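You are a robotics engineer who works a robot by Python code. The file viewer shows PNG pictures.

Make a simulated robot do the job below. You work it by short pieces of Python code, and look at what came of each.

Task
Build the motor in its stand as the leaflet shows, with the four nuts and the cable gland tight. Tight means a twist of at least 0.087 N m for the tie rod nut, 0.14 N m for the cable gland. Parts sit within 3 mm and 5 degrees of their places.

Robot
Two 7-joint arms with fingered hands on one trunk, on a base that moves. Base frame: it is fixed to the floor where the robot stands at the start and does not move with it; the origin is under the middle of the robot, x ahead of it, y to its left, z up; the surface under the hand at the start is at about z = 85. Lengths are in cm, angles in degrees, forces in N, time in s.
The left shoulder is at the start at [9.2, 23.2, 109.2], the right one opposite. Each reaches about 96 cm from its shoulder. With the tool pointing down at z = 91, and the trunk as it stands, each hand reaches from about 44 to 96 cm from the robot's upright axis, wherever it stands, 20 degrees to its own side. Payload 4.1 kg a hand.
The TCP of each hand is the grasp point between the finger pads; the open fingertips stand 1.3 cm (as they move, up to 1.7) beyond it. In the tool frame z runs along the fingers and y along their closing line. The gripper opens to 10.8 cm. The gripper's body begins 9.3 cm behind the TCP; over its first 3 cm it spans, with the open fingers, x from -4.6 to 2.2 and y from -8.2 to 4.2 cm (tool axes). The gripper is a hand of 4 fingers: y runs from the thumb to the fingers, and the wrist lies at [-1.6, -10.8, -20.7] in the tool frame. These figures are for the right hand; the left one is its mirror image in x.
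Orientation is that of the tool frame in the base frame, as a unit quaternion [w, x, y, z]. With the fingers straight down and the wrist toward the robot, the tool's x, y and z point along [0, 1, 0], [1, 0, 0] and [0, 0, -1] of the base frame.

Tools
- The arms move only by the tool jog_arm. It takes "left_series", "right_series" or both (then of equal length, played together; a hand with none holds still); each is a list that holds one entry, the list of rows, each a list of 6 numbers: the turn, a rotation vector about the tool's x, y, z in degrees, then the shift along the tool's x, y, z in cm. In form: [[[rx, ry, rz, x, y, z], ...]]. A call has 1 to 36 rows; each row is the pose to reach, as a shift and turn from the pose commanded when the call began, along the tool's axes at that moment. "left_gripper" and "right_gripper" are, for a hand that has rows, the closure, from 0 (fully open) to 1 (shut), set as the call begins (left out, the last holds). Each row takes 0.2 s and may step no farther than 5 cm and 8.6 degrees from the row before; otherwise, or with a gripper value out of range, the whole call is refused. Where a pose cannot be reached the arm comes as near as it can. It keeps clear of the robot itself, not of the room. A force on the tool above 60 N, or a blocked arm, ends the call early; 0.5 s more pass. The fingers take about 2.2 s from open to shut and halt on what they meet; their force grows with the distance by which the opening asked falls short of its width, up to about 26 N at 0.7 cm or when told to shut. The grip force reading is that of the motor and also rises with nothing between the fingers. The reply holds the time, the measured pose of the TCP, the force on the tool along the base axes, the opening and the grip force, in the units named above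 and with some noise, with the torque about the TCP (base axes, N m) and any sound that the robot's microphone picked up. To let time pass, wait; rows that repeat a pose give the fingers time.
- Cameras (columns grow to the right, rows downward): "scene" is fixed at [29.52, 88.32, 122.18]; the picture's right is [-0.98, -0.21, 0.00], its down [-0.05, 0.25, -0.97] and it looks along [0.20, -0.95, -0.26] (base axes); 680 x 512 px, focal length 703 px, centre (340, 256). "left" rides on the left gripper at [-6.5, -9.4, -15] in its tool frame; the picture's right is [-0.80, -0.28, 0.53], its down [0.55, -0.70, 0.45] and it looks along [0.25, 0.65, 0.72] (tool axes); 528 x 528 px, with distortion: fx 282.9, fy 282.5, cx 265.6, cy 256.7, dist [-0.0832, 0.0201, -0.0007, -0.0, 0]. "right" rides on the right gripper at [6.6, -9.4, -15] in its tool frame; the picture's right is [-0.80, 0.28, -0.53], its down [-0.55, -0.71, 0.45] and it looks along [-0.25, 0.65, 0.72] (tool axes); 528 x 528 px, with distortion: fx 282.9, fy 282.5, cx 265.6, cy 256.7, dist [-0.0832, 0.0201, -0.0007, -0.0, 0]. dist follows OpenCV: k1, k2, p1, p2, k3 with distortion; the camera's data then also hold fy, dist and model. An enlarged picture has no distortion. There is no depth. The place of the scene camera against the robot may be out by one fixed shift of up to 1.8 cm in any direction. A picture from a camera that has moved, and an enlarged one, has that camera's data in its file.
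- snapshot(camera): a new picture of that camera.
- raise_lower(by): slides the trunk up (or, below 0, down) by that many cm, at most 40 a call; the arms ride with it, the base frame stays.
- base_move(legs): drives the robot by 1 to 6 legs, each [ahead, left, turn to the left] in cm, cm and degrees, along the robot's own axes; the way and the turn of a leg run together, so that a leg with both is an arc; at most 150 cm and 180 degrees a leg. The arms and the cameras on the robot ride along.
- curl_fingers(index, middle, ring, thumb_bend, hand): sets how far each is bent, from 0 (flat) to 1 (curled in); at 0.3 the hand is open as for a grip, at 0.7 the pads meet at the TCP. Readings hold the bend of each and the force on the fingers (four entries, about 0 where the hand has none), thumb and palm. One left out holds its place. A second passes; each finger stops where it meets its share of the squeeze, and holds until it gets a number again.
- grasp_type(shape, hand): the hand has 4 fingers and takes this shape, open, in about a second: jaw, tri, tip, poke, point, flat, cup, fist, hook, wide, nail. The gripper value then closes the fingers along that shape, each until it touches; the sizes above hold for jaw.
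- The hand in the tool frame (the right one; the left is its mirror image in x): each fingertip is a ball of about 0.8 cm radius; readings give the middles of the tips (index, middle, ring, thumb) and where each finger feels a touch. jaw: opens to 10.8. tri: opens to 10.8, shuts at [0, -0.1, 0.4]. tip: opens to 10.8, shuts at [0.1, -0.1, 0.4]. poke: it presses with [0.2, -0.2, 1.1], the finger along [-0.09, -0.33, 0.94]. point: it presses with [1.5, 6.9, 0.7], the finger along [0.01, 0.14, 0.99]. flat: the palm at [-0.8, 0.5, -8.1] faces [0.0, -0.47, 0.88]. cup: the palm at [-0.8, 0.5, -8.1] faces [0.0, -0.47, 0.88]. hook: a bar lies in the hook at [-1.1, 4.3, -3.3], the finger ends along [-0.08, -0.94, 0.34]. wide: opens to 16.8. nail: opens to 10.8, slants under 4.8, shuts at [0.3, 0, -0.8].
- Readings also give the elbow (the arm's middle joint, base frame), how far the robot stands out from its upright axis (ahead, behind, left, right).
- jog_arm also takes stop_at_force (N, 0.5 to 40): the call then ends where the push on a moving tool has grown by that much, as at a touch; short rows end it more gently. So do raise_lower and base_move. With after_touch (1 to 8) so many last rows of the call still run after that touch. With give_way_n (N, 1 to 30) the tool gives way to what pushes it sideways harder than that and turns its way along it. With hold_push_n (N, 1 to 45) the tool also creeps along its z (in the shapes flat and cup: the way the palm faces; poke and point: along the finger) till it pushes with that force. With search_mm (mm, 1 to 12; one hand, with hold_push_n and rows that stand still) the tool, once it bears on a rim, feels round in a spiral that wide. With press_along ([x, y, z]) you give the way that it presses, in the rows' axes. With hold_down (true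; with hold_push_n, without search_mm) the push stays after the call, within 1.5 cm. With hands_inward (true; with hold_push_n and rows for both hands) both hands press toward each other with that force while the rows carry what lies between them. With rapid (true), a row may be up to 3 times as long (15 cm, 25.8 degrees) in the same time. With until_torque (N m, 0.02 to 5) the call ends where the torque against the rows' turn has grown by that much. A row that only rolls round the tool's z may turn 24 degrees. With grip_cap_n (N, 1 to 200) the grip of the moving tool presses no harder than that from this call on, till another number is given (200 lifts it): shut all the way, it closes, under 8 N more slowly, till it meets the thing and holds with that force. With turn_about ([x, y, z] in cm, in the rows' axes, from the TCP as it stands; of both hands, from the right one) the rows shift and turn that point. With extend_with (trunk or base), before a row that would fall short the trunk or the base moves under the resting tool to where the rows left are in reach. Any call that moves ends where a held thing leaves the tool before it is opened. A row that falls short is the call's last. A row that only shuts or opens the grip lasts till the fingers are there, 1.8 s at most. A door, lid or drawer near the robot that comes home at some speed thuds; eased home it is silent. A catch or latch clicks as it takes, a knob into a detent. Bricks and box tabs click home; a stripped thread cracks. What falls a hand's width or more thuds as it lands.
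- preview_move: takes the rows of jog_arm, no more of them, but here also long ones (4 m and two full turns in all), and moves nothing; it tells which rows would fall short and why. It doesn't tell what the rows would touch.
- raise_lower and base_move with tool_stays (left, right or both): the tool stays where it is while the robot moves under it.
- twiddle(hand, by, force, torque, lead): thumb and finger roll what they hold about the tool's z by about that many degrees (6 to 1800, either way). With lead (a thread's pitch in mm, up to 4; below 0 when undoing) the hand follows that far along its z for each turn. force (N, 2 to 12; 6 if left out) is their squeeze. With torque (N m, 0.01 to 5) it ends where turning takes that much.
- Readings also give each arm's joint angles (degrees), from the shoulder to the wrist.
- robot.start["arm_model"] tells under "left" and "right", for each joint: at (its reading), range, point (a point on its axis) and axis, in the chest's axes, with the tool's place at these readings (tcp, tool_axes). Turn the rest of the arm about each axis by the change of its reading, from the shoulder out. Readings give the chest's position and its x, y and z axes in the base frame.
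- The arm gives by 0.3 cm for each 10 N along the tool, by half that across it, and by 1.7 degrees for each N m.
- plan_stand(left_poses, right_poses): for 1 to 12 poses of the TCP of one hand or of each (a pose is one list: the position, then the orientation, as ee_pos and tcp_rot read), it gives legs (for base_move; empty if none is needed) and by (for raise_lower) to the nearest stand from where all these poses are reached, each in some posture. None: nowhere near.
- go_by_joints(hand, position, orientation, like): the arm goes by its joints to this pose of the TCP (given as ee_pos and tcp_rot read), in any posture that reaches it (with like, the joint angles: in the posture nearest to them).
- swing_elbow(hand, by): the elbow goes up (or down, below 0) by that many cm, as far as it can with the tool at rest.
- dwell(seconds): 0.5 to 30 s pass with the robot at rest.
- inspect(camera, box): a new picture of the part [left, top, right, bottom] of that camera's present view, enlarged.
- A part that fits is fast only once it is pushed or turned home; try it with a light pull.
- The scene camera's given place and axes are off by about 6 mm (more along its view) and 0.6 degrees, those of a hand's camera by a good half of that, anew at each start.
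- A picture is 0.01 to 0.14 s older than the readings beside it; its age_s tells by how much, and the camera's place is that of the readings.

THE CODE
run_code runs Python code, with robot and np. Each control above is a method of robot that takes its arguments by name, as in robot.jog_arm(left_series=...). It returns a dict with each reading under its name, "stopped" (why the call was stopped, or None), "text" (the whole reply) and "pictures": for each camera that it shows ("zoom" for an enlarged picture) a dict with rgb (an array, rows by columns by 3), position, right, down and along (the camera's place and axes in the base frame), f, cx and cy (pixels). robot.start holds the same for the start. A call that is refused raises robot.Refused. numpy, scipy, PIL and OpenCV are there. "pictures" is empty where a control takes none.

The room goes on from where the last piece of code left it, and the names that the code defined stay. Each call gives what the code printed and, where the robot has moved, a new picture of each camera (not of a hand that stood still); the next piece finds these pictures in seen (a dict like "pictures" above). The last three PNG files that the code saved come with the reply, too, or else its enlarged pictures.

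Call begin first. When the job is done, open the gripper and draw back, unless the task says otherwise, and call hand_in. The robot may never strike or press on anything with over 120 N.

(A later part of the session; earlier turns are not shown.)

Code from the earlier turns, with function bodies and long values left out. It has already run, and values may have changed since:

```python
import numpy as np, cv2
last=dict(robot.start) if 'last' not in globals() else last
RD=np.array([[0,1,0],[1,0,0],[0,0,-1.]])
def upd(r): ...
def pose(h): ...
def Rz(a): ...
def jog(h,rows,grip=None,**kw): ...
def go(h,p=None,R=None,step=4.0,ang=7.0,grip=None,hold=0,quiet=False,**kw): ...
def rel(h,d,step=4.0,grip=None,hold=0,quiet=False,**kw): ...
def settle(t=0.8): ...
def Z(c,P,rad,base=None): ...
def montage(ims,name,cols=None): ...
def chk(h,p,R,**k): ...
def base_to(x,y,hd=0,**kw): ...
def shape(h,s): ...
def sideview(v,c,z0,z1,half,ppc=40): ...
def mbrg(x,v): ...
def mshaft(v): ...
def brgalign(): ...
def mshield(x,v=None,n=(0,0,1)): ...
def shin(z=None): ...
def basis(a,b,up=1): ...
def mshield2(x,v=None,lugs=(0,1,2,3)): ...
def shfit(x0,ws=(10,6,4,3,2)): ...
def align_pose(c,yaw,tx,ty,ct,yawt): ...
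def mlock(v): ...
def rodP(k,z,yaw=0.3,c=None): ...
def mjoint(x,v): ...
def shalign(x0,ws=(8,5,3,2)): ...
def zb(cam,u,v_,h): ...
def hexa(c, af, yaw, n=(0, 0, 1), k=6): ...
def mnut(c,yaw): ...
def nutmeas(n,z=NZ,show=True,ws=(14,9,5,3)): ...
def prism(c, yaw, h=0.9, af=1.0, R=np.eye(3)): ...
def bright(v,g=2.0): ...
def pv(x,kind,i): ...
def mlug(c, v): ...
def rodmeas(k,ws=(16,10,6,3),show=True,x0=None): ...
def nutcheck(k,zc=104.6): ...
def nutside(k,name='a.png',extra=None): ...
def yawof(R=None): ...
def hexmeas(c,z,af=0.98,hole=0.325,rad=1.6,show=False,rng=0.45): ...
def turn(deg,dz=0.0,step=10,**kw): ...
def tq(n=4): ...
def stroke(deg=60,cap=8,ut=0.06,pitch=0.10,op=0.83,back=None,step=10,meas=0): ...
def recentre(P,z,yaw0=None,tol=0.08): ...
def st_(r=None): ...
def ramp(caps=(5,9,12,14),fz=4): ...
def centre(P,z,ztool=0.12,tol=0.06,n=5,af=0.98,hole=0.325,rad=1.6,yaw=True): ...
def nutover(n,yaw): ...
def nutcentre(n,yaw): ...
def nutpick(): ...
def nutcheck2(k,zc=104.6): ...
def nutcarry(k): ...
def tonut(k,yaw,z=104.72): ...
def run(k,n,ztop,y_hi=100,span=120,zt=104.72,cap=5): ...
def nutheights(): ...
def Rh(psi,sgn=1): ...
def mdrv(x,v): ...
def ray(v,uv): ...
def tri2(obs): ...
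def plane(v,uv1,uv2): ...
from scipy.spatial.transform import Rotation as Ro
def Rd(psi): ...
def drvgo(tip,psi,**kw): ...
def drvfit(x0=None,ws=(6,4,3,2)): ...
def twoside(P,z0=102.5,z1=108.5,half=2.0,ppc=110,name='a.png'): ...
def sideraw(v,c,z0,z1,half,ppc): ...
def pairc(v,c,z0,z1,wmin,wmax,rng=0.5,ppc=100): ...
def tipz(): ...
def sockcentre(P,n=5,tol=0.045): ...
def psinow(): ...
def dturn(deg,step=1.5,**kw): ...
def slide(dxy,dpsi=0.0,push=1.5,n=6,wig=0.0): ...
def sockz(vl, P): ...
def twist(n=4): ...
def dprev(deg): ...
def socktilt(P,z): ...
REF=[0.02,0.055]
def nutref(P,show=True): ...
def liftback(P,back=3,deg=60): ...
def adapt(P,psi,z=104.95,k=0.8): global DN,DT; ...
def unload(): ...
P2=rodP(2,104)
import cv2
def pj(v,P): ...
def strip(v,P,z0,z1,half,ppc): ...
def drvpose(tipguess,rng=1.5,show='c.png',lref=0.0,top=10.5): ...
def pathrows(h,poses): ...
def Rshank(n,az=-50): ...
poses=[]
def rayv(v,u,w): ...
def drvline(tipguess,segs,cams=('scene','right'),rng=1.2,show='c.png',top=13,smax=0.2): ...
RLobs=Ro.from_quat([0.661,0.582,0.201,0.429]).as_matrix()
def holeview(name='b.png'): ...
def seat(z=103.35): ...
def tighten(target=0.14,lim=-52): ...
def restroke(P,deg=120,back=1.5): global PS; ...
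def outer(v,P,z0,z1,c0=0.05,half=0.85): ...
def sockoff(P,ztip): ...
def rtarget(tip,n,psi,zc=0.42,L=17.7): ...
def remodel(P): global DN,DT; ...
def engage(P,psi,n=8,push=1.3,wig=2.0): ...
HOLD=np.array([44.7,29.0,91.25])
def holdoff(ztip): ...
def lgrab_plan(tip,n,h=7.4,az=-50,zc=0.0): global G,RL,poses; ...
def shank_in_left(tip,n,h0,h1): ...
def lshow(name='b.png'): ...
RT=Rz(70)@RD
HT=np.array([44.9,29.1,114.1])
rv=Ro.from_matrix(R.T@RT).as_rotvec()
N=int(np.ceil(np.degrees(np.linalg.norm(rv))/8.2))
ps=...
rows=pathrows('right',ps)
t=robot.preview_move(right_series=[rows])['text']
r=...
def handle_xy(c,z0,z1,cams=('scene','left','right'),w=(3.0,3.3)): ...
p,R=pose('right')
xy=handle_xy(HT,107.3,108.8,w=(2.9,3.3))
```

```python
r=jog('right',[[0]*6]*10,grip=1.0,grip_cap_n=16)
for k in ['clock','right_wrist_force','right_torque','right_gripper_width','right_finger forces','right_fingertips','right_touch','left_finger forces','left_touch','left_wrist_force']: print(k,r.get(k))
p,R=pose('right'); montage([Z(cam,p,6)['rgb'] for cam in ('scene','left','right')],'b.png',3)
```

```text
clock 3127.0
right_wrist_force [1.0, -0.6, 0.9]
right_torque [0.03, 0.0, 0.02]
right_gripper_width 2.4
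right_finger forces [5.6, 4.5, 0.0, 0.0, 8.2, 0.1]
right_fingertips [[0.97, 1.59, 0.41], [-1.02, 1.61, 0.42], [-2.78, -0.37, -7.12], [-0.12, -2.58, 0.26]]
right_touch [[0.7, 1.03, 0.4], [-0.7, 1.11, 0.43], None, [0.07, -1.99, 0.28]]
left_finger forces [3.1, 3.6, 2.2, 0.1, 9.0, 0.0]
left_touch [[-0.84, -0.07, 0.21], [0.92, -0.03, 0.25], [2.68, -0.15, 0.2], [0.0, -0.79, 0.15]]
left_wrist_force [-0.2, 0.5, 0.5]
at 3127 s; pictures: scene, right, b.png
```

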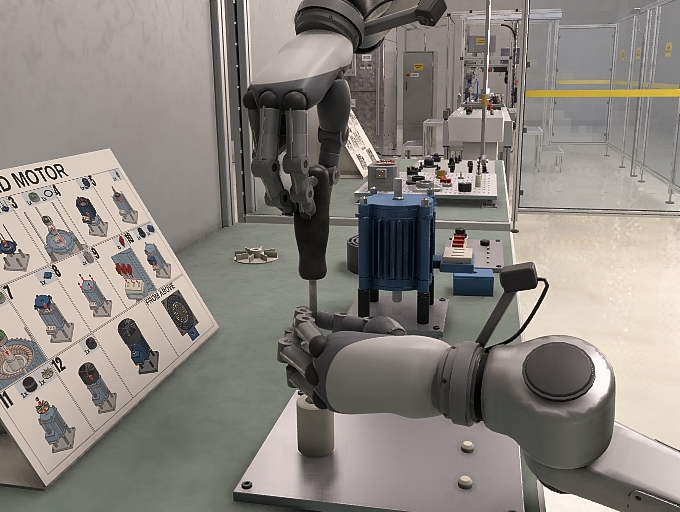

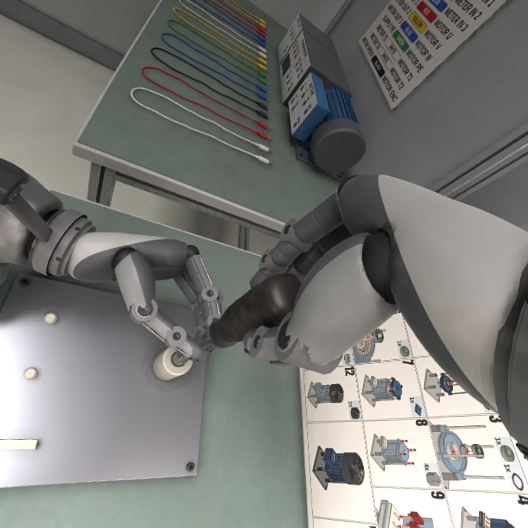

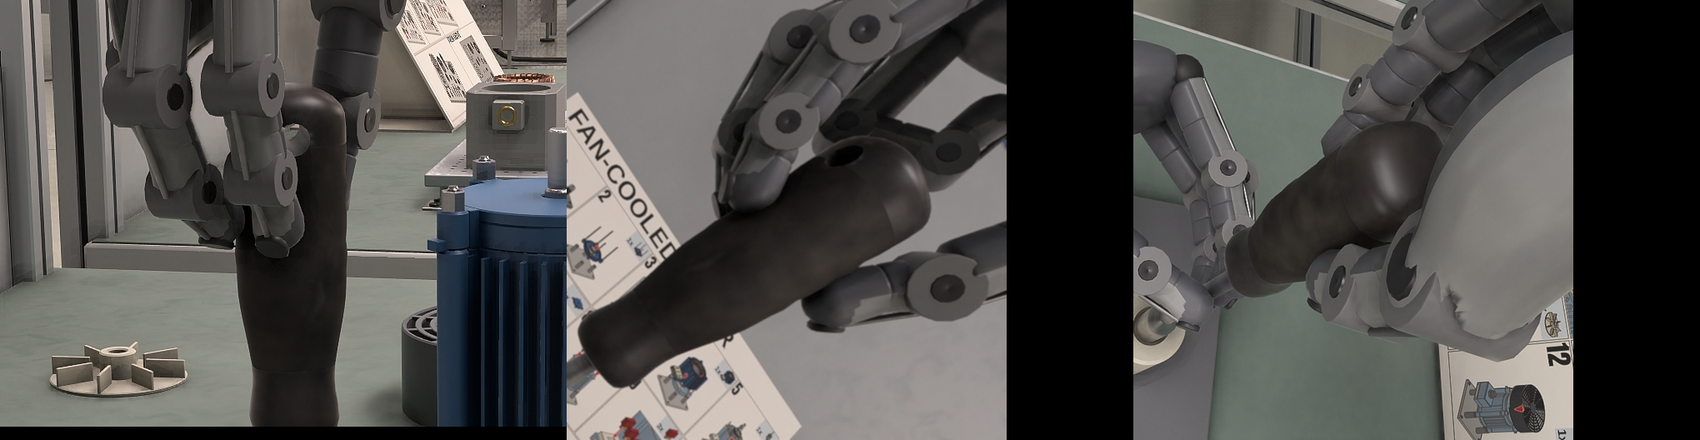

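```python
r=jog('right',[[0]*6]*5); print(r['right_finger forces'],r['right_grip_force'])
r=jog('left',[[0]*6]*3,grip=0.8); print(r['left_finger forces'],r['left_gripper_width'],r['right_wrist_force'])
r=rel('right',[0,0,1.5],step=0.15,stop_at_force=5)
def hstate():
    p,R=pose('right'); print(last['clock'],last['right_finger forces'],last['right_touch'],last.get('right_mean force'))
    return Z('right',p+R@np.array([0,0,5.]),9)
a0=hstate(); settle(20); a1=hstate()
montage([a0['rgb'],a1['rgb'],np.clip(128+2*(a1['rgb'].astype(int)-a0['rgb']),0,255).astype(np.uint8)],'b.png',3)
```

```text
[5.8, 4.8, 0.1, 0.1, 8.6, 0.0] 11.3
[0.1, 0.1, 0.0, 0.0, 0.0, 0.0] 2.45 [0.9, -0.7, 0.5]
right p [ 44.79  29.47 110.71] z [ 0.  0. -1.] y [0.34 0.94 0.  ] F [0.5, -0.5, -0.1] T [0.02, -0.02, -0.02] w 2.49 gf 11.4 ff [5.3, 4.5, 0.0, 0.0, 8.0, 0.0] stop: stopped in row 4 (right hand): the force on the tool changed by as much as was asked; the commanded pose now lies on the row's line, as far along as the tool got
3131.8 [5.3, 4.5, 0.0, 0.0, 8.0, 0.0] [[0.67, 0.99, 0.34], [-0.7, 1.03, 0.41], None, [0.09, -2.0, 0.3]] [-0.03, 0.19, 0.02]
3151.8 [5.3, 4.1, 0.0, 0.0, 7.8, 0.1] [[0.77, 1.0, 0.44], [-0.71, 1.12, 0.3], None, [0.14, -1.96, 0.28]] [0.18, -0.14, -0.01]
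at 3152 s; pictures: scene, left, b.png
```

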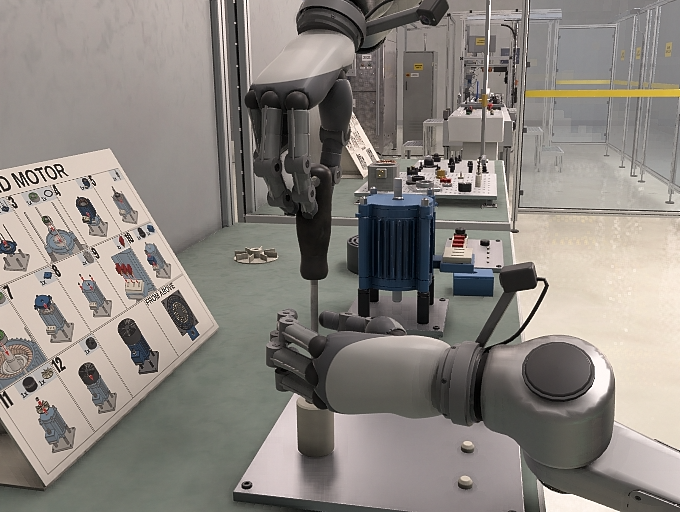

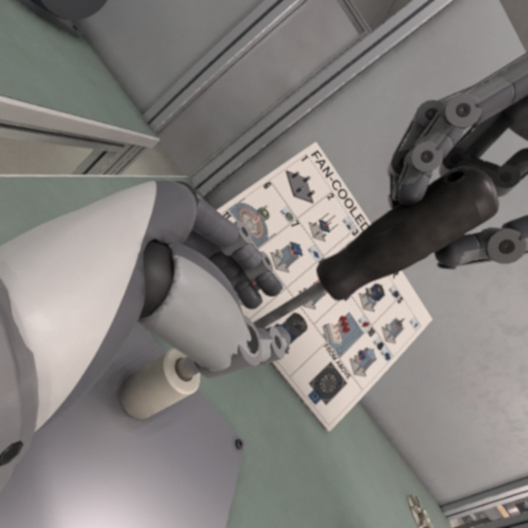

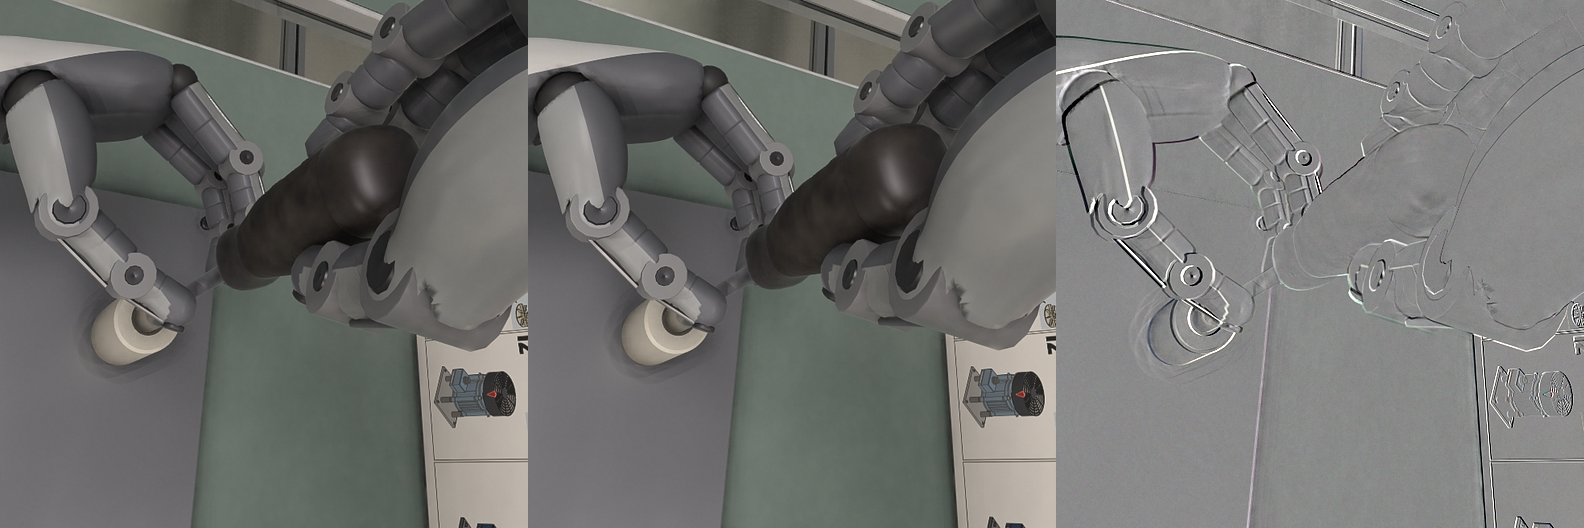

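```python
p,R=pose('right'); DT=R.T@(np.array([44.72,29.15,90.8])-p); DN=-(DT-np.array([0,-0.38,0.35])); DN/=np.linalg.norm(DN); print(DT,DN)
ax=-DN; rows=[]
for i,(a_,z_) in enumerate([(3,0.02),(6,0.04),(9,0.06),(12,0.08),(15,0.1),(15,0.1)]): rows.append(list(ax*a_)+[0,0,-z_])
r=jog('right',rows,turn_about=[float(a) for a in DT],stop_at_force=6); print(r['stopped'],r['right_wrist_force'],r['right_torque'],r['right_finger forces'],r['right_touch'],tipz())
r=settle(1.0); print(r['right_mean force'],r['right_torque'])
montage([Z(cam,HOLD+[0,0,1],3)['rgb'] for cam in ('scene','left','right')],'b.png',3)
```

```text
[-0.15 -0.37 19.93] [ 0.01 -0.   -1.  ]
None [-0.1, 0.6, -2.1] [0.1, -0.02, 0.06] [8.5, 6.6, 0.0, 0.1, 12.6, 0.0] [[0.68, 1.03, 0.48], [-0.64, 1.09, 0.49], None, [0.1, -1.99, 0.35]] 90.97971110342573
[-0.03, 0.28, -2.19] [0.08, -0.04, 0.04]
at 3155 s; pictures: scene, right, b.png
```

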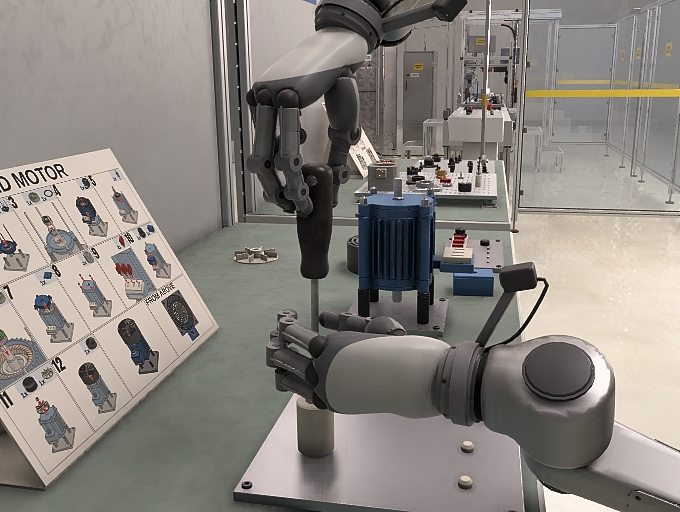

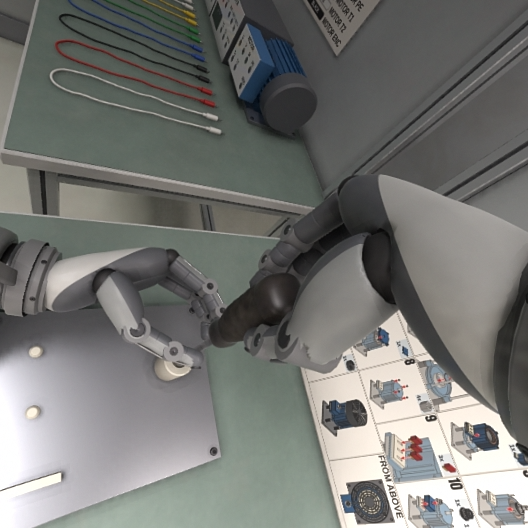

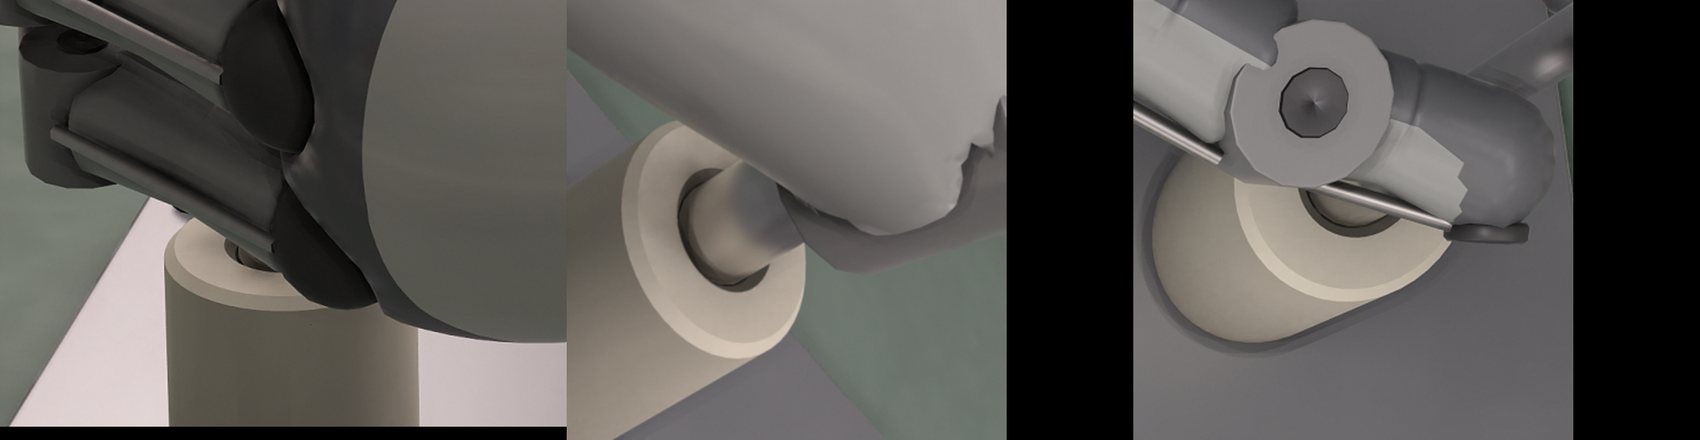

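```python
for k,(a_tot,z_tot) in enumerate([(-20,0.25),(20,0.25),(-15,0.4)]):
    rows=[list(ax*a_tot*(i+1)/6)+[0,0,-z_tot*(i+1)/6] for i in range(6)]
    r=jog('right',rows,turn_about=[float(a) for a in DT],stop_at_force=6); print(r['stopped'],r['right_wrist_force'],r['right_torque'],r['right_finger forces'],r['right_touch'],round(tipz(),2))
    if r['stopped']: break
r=settle(1.0); print(r['right_mean force'],r['right_torque'])
montage([Z(cam,HOLD+[0,0,1],3)['rgb'] for cam in ('scene','left','right')],'b.png',3)
```

```text
None [-0.5, -0.1, -0.8] [-0.01, -0.02, -0.01] [6.9, 5.7, 0.0, 0.1, 9.5, 0.0] [[0.77, 0.98, 0.54], [-0.6, 0.96, 0.32], None, [0.07, -2.0, 0.34]] 91.06
None [0.1, 0.2, -0.9] [0.02, 0.01, -0.03] [5.7, 4.2, 0.0, 0.0, 8.6, 0.0] [[0.78, 1.04, 0.4], [-0.61, 1.07, 0.37], None, [0.08, -2.04, 0.37]] 91.28
None [0.2, 0.2, -2.0] [-0.01, 0.01, 0.03] [9.1, 6.7, 0.0, 0.0, 13.7, 0.0] [[0.81, 0.95, 0.42], [-0.64, 1.1, 0.36], None, [0.15, -1.89, 0.27]] 91.84
[0.19, -0.06, -1.08] [0.0, -0.02, 0.01]
at 3161 s; pictures: scene, right, b.png
```

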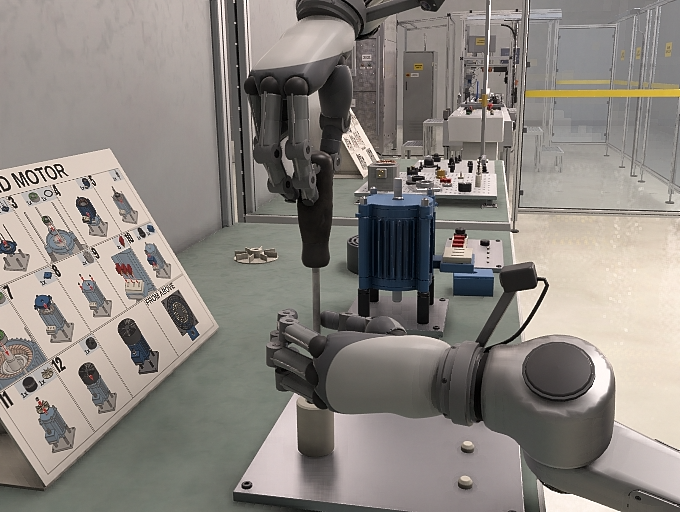

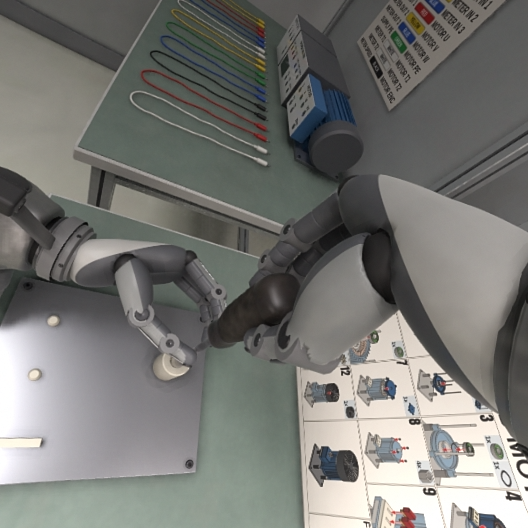

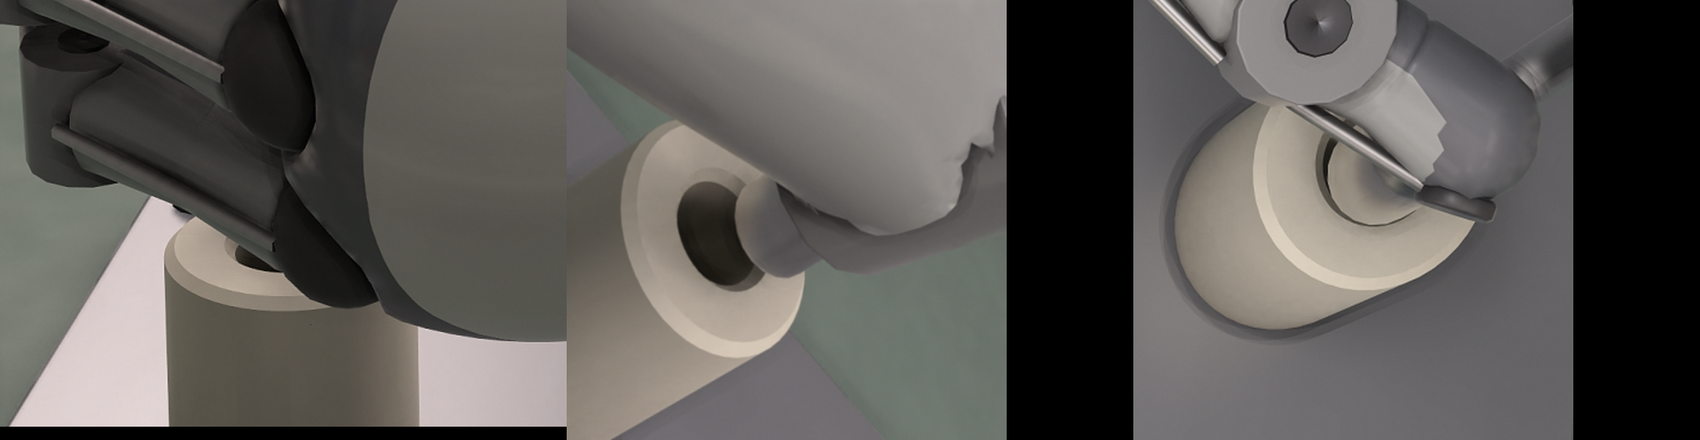

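```python
def hpic():
    return robot.inspect(camera='right',box=[190,240,330,380])['pictures']['zoom']['rgb']
a0=hpic(); s0=Z('scene',[44.8,29.3,108],7)['rgb']; r=settle(25); a1=hpic(); s1=Z('scene',[44.8,29.3,108],7)['rgb']
df=lambda a,b: np.clip(128+2*(b.astype(int)-a),0,255).astype(np.uint8)
montage([a1,df(a0,a1),df(s0,s1)],'b.png',3); print(r['right_finger forces'],r['right_touch'],r['right_grip_force'])
```

```text
[9.3, 6.1, 0.0, 0.1, 12.5, 0.0] [[0.82, 0.89, 0.44], [-0.62, 0.84, 0.45], None, [0.15, -1.98, 0.33]] 15.7
at 3186 s; pictures: scene, b.png
```

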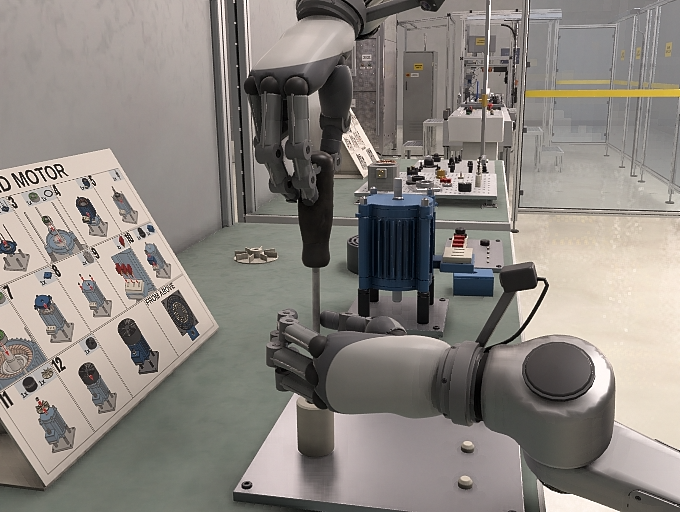

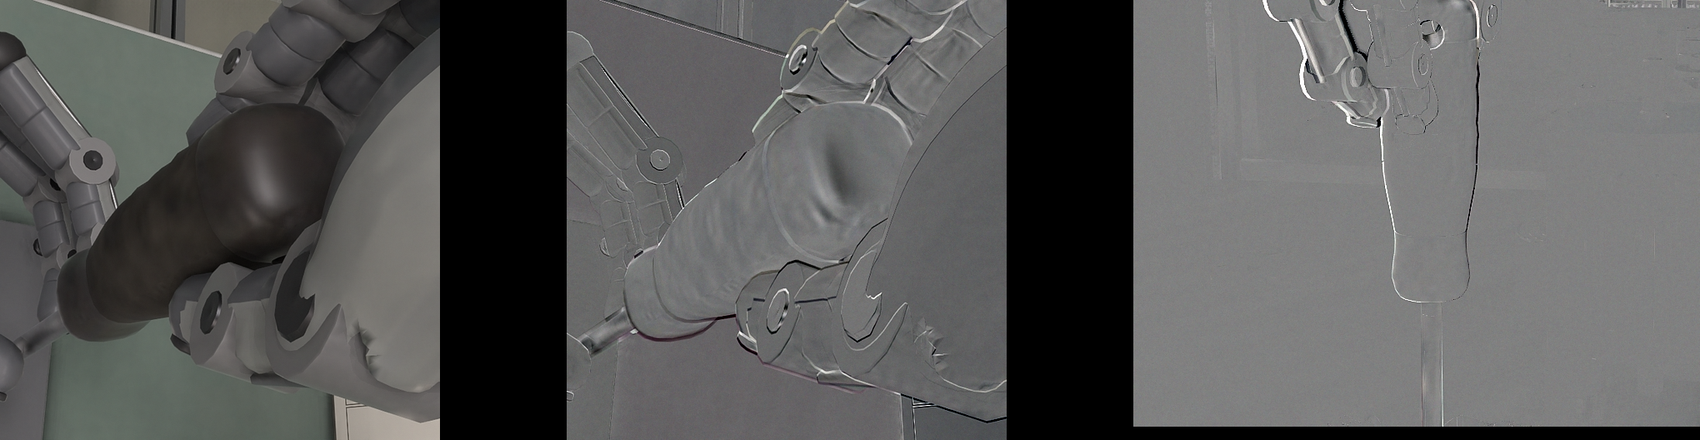

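```python
ims=[]; sp=s1
for i in range(2):
    r=settle(30); s2=Z('scene',[44.8,29.3,108],7)['rgb']; ims.append(df(sp,s2)); sp=s2
    print(r['right_finger forces'],r['right_touch'],r['right_fingertips'],r['right_grip_force'],r['right_gripper_width'])
montage(ims+[df(s0,s2)],'b.png',3)
```

```text
[9.4, 5.0, 0.0, 0.1, 12.1, 0.0] [[0.78, 0.88, 0.36], [-0.72, 0.89, 0.35], None, [0.09, -1.96, 0.3]] [[0.98, 1.39, 0.34], [-0.87, 1.35, 0.43], [-2.78, -0.37, -7.12], [-0.19, -2.48, 0.33]] 16.1 2.1
[8.1, 6.4, 0.1, 0.1, 11.9, 0.1] [[0.87, 0.89, 0.44], [-0.61, 1.02, 0.42], None, [0.13, -2.01, 0.33]] [[0.98, 1.39, 0.34], [-0.87, 1.35, 0.43], [-2.78, -0.37, -7.12], [-0.19, -2.48, 0.33]] 16.7 1.98
at 3246 s; pictures: scene, b.png
```

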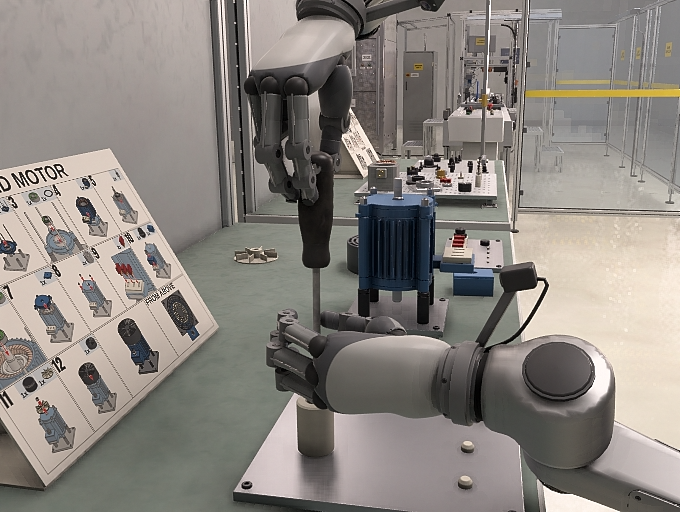

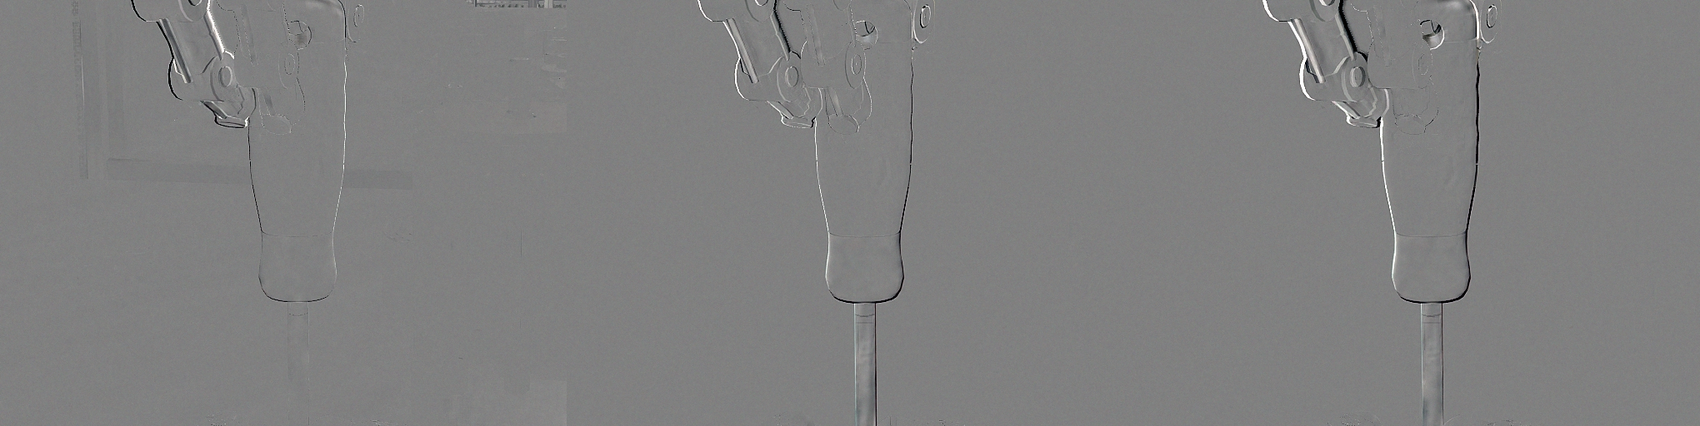

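```python
r=jog('left',[[0]*6]*2,grip=0.6)
r=jog('left',pathrows('left',poses[::-1]+[(np.array([28.0,39,100.5]),RLobs)])); print(r['stopped'],r['left_ee_pos'])
shape('left','fist')
go('left',[28.6,31,102.7],RLobs,step=2.5,quiet=True)
rel('right',[0,0,18],step=2.5)
p,R=pose('right'); go('right',[40,16,p[2]],R,step=2.5); print(tipz())
r=base_to(-27.3,-8,0); print(last['right_ee_pos'],last['left_ee_pos'],last['right_touch'],last['right_finger forces'])
for yw in (150,130,110,70,30,0,-30,-50,-70):
    print(yw,end=' '); chk('right',[P2[0],P2[1],123.4],Rz(yw)@RD)
```

```text
None [27.75, 39.34, 100.26]
right p [ 44.63  29.49 129.87] z [-0. -0. -1.] y [ 0.34  0.94 -0.  ] F [1.2, 0.3, -1.3] T [-0.03, -0.01, 0.02] w 2.04 gf 16.0 ff [8.5, 6.0, 0.1, 0.0, 12.2, 0.0] stop: None
right p [ 40.07  16.   129.63] z [ 0.  0. -1.] y [0.34 0.94 0.  ] F [0.6, -0.4, -0.8] T [0.05, -0.03, 0.01] w 2.0 gf 15.9 ff [8.6, 5.8, 0.0, 0.0, 12.2, 0.0] stop: None
109.70085726202251
base [-27.58, -7.76, -0.2] None
[39.24, -14.58, 129.6] [28.05, 0.34, 102.73] [[0.8, 0.85, 0.47], [-0.6, 0.99, 0.46], None, [0.13, -2.07, 0.24]] [8.6, 5.9, 0.0, 0.0, 12.2, 0.0]
150 chk [ 38.13 -17.12 123.4 ] q [ 107.   33. -114.   39.  -20.  109.   53.] e0.00 m6 minz 122.2 elbow [ 18. -35. 142.]
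130 chk [ 38.13 -17.12 123.4 ] q [ 103.   41. -103.   50.  -25.   95.   75.] e0.00 m20 minz 122.2 elbow [ 17. -41. 142.]
110 chk [ 38.13 -17.12 123.4 ] q [100.  48. -93.  60. -32.  82.  96.] e0.00 m33 minz 122.2 elbow [ 16. -45. 141.]
70 chk [ 38.13 -17.12 123.4 ] q [ 107.   59. -102.   81.  -38.   51.  136.] e0.00 m36 minz 122.2 elbow [ 11. -50. 145.]
30 chk [ 38.13 -17.12 123.4 ] q [ 138.   49. -147.   96.  -25.   20.  171.] e0.00 m0 minz 122.2 elbow [  5. -41. 159.]
0 chk [ 38.13 -17.12 123.4 ] q [ 134.   52. -147.   96.  -13.   17.  172.] e8.18 m0 minz 122.2 elbow [  6. -44. 157.]
-30 chk [ 38.13 -17.12 123.4 ] q [ 119.   49. -103.  111.   83.  -81.  115.] e0.00 m33 minz 122.2 elbow [ 12. -42. 152.]
-50 chk [ 38.13 -17.12 123.4 ] q [ 125.   42. -109.  104.   95.  -85.  129.] e0.00 m30 minz 122.2 elbow [ 11. -37. 154.]
-70 chk [ 38.13 -17.12 123.4 ] q [ 129.   34. -115.   95.  108.  -89.  139.] e0.00 m26 minz 122.2 elbow [ 11. -32. 155.]
at 3260 s; pictures: scene, right, left
```

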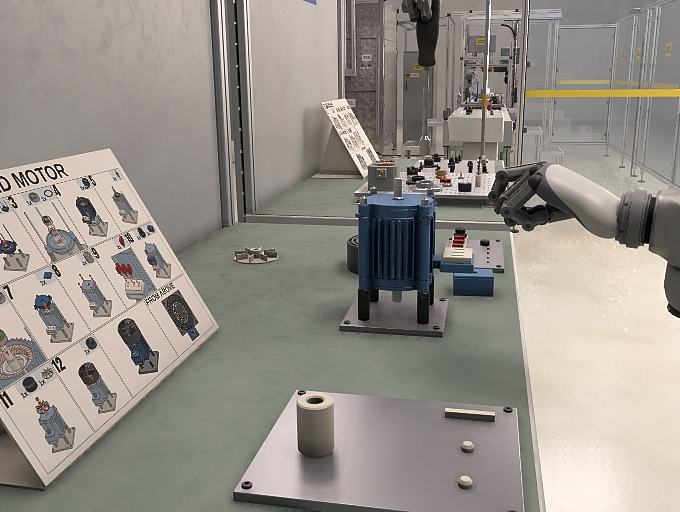

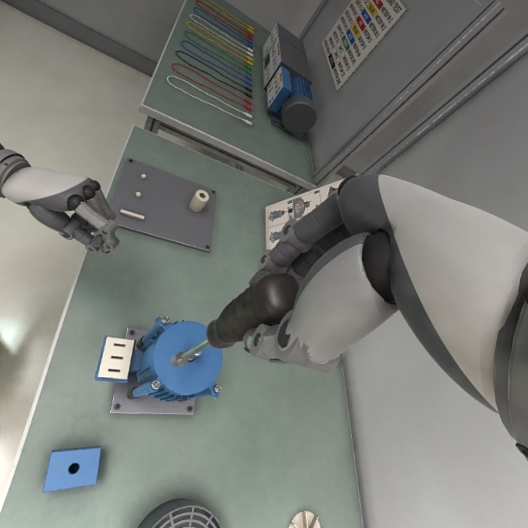

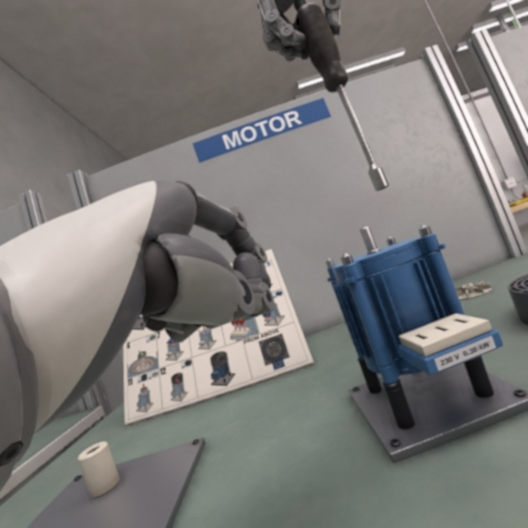

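```python
r=upd(robot.raise_lower(by=10,tool_stays='both')); print(r['stopped'],r['chest position'],r['right_ee_pos'],r['left_ee_pos'],r['right_joint angles'],r['left_joint angles'])
def psinow(): R=pose('right')[1]; return np.degrees(np.arctan2(R[1,1],R[0,1]))
def Rd(psi):
    R=Rz(psi)@RD; n=R@DN; ax=np.cross(n,[0,0,1]); s=np.linalg.norm(ax)
    return R if s<1e-9 else Ro.from_rotvec(ax/s*np.arcsin(s)).as_matrix()@R
def yawprev(P,z,yaws):
    ps=[(np.array([P[0],P[1],z])-Rd(y)@DT,Rd(y)) for y in yaws]; print(robot.preview_move(right_series=[pathrows('right',ps)])['text'].split('\n')[0][:420])
print(psinow())
yawprev(P2,104,list(range(70,171,10))); yawprev(P2,104,list(range(70,-101,-10))); yawprev(P2,104,[70,100,130]+list(range(120,-101,-10)))
```

```text
None [-27.1, -7.67, 137.74] [39.19, -14.47, 129.53] [28.16, 0.43, 102.63] [118.7, 51.3, -127.7, 84.8, -13.3, 37.5, 120.1] [5.4, 32.5, -48.8, 106.7, -76.3, -37.8, 115.2]
69.49296538046949
every row is in reach
right hand would fall short: row 7, 8, 9, 10, 11, 12, 13, 14, 15, 16, 17, 18 (row 7: joint 5, 6, 7 at its end (1 is at the shoulder); short by 0.1 cm and 13.0 degrees; another posture of the arm reaches the last pose; with extend_with the robot looks for a place from which the rows are in reach)
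right hand would fall short: row 15, 16, 17, 18, 19, 20, 21, 22, 23, 24, 25, 26 (row 15: joint 5, 6, 7 at its end (1 is at the shoulder); short by 0.1 cm and 13.0 degrees; another posture of the arm reaches the last pose; with extend_with the robot looks for a place from which the rows are in reach)
at 3263 s; pictures: scene
```

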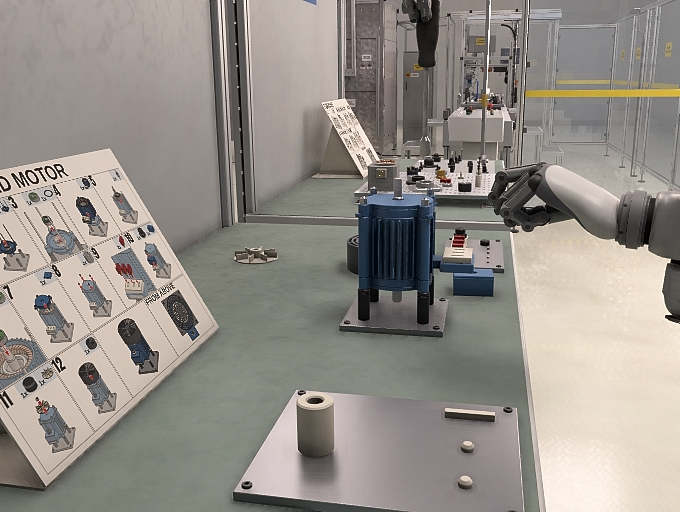

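```python
drvgo([P2[0],P2[1],108.5],130,step=1.0,ang=5,quiet=True)
drvgo([P2[0],P2[1],105.3],130,step=0.6,ang=5,quiet=True,stop_at_force=4); settle(0.5); print(last['right_joint angles'],last['right_touch'])
def remodel(P):
    global DT,DN
    p,R=pose('right'); g=p+R@DT; d=sockoff(P,g[2]+0.15)
    tip,n=drvpose([P[0]+d[0],P[1]+d[1],g[2]+0.15],lref=REF[1],rng=0.3); tip[2]-=0.15
    dt=R.T@(tip-p); dn=R.T@n; ax=dt-dn*(dt[2]-0.35)/dn[2]; print('tip',tip,n*100,'DT',dt,'DN',dn*100,'axis at grip',ax)
    if np.linalg.norm(ax[:2]-[0.1,-0.45])<0.6: DT,DN=dt,dn
    else: print('NOT UPDATED')
    return ax
sockoff(P2,tipz()+0.15); holeview()
```

```text
[103.8, 40.6, -115.9, 58.0, -16.9, 83.7, 68.4] [[0.8, 0.83, 0.43], [-0.59, 0.99, 0.36], None, [0.06, -1.99, 0.32]]
scene -0.15-0.02 left 0.00--0.00 (1.14) [ 0.18 -0.1 ] tipz 105.46
near azimuth 94.80885220274729 psi 129.7703012128491
at 3268 s; pictures: scene, right, a.png, b.png
```

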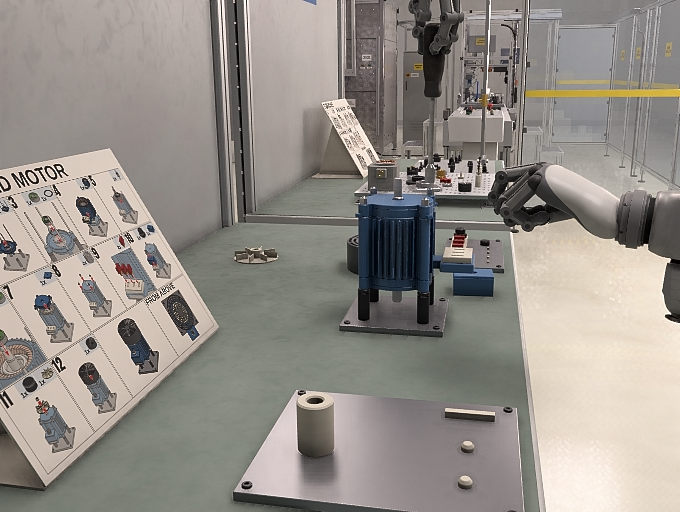

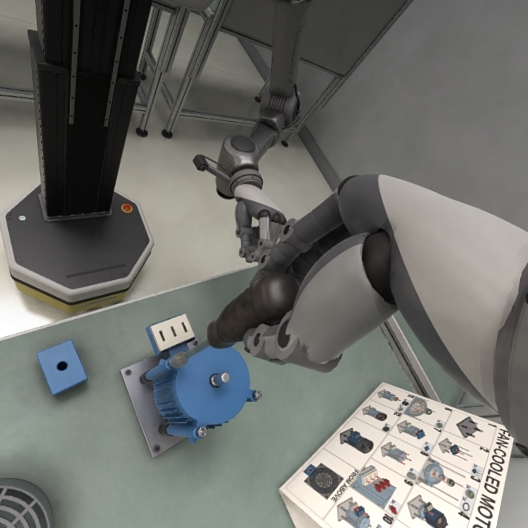

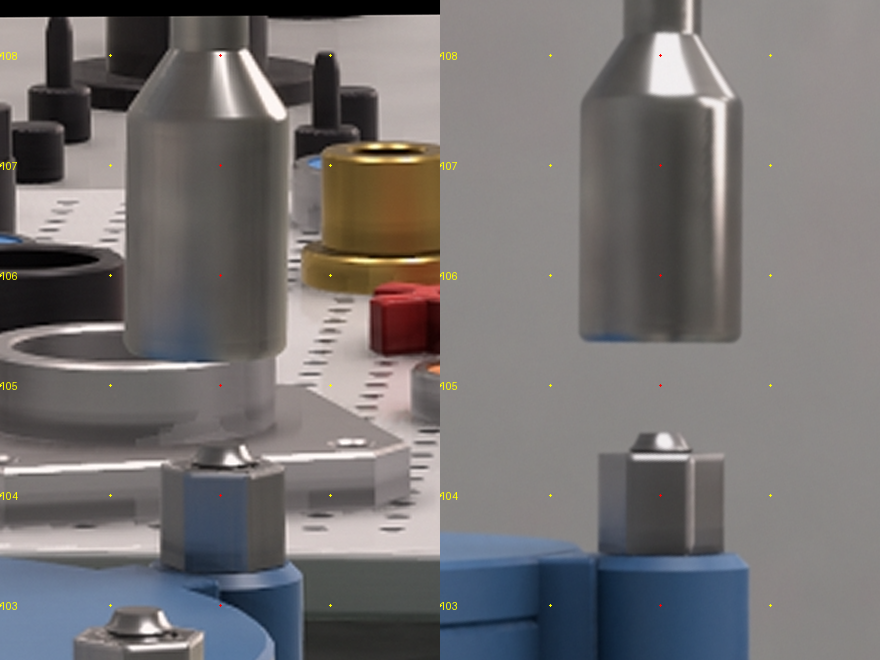

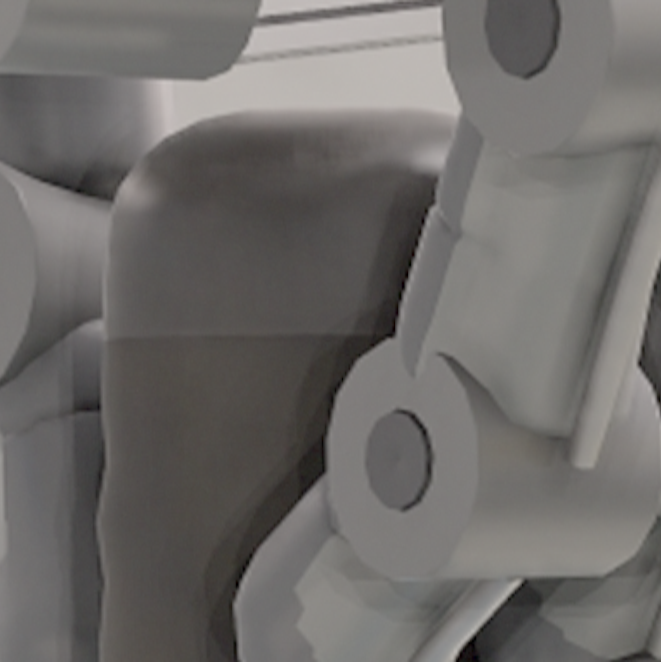

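```python
DT=DT+np.array([0,0,0.12]); remodel(P2)
def holeview(cam='scene',name='b.png'):
    p,R=pose('right'); g=p+R@DT+R@DN*21.6; v=Z(cam,g,3.0)
    im,s,zz,e=strip(v,g,g[2]-2.2,g[2]+2.2,2.2,150); o=cv2.resize(np.clip(255*(im[::-1]/255)**0.5,0,255).astype(np.uint8),None,fx=1,fy=2); montage([o],name)
    print('near azimuth',np.degrees(np.arctan2(v['position'][1]-g[1],v['position'][0]-g[0])),'psi',psinow())
holeview('left'); holeview('right','d.png')
```

```text
scene -0.15-0.02 left 0.00--0.00 (1.14) [ 0.18 -0.1 ] tipz 105.34
scene [5.92 0.02 0.01]
left [ 4.36 -0.04  0.01]
tip [ 38.31 -17.17 105.19] [-1.2  -0.01 99.99] DT [-0.24 -0.58 20.05] DN [  1.57   0.78 -99.98] axis at grip [ 0.07 -0.43  0.35]
near azimuth 150.5991281295793 psi 129.7703012128491
near azimuth -85.18054087879672 psi 129.7703012128491
at 3268 s; pictures: c.png, b.png, d.png
```

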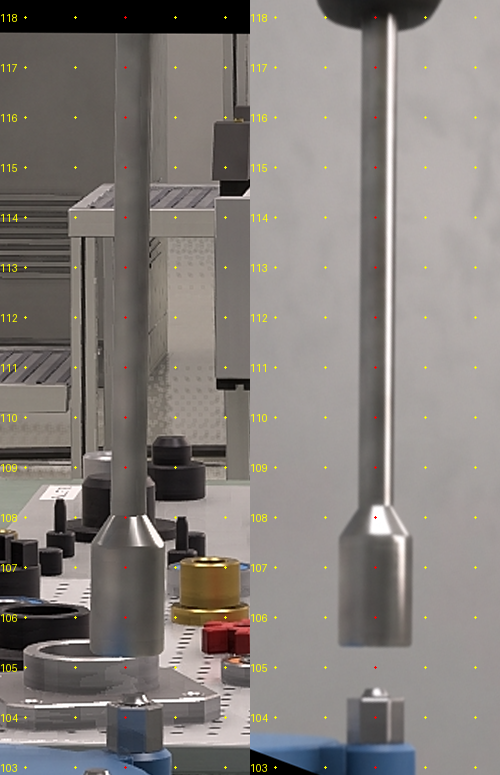

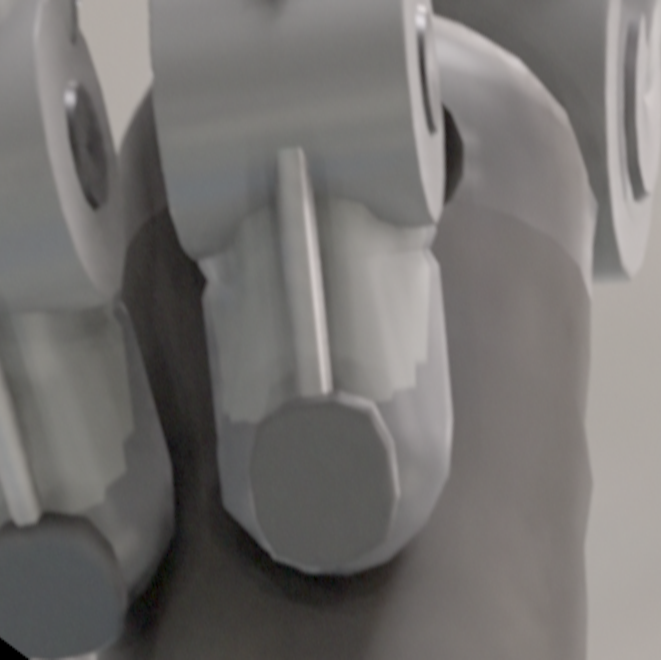

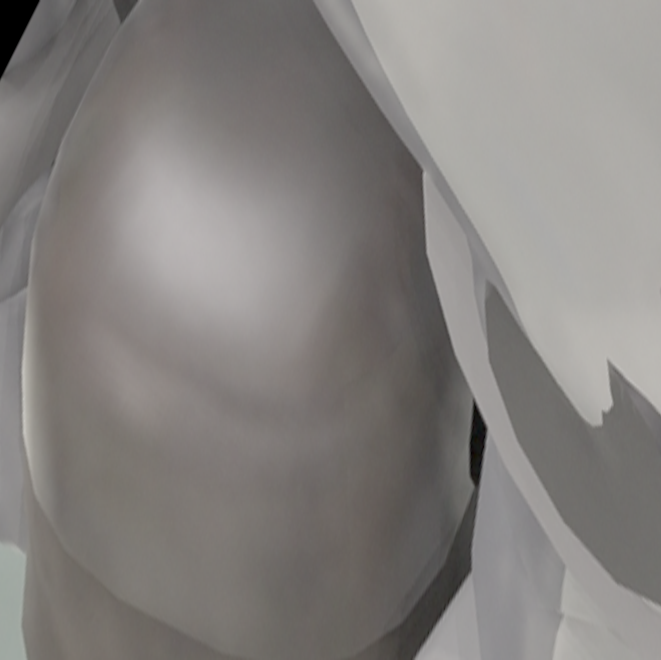

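```python
drvgo([P2[0],P2[1],104.7],148,ang=4,step=0.3,quiet=True); settle(0.5); print(last['right_joint angles'])
def gripok():
    t=last['right_touch']; f=last['right_finger forces']
    ok=t[0] is not None and t[1] is not None and t[3] is not None and min(f[0],f[1])>2 and abs(t[3][0]-0.1)<0.35 and abs(t[0][0]+t[1][0]-0.15)<0.6
    if not ok: print('GRIP?',t,f)
    return ok
def engage(P,psi,n=8,push=1.3,wig=2.5):
    for i in range(n):
        z=tipz(); d=sockoff(P,z+0.15)
        if z<103.85: return True
        if np.linalg.norm(d)>0.45 or not gripok(): print('stop'); return False
        r=slide(-d*0.85,dpsi=psinow()-psi,wig=wig if np.linalg.norm(d)<0.07 else 0,push=push); print('   psi %.1f tipz %.2f'%(psinow(),tipz()),r['right_wrist_force'],r['stopped'])
    return tipz()<103.85
ok=engage(P2,148,n=6); print(ok,last['right_finger forces'],last['right_touch'])
```

```text
[103.3, 33.2, -118.9, 46.9, -18.0, 98.1, 52.3]
scene -0.12-0.02 left 0.09-0.05 (1.14) [ 0.15 -0.14] tipz 104.95
   psi 148.4 tipz 104.48 [-0.4, 0.0, -1.2] None
scene 0.06-0.02 left 0.06-0.04 (1.14) [-0.04  0.  ] tipz 104.63
   psi 148.0 tipz 104.07 [0.4, 0.0, -1.2] None
scene 0.01-0.02 left 0.05-0.04 (1.14) [ 0.02 -0.01] tipz 104.22
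   psi 148.1 tipz 103.76 [-0.2, -0.1, -0.8] None
scene 0.02-0.02 left 0.06-0.04 (1.14) [ 0.   -0.01] tipz 103.91
True [8.5, 5.5, 0.1, 0.0, 11.9, 0.0] [[0.81, 0.92, 0.41], [-0.67, 0.97, 0.41], None, [0.09, -1.94, 0.3]]
at 3275 s; pictures: scene, right, a.png
```

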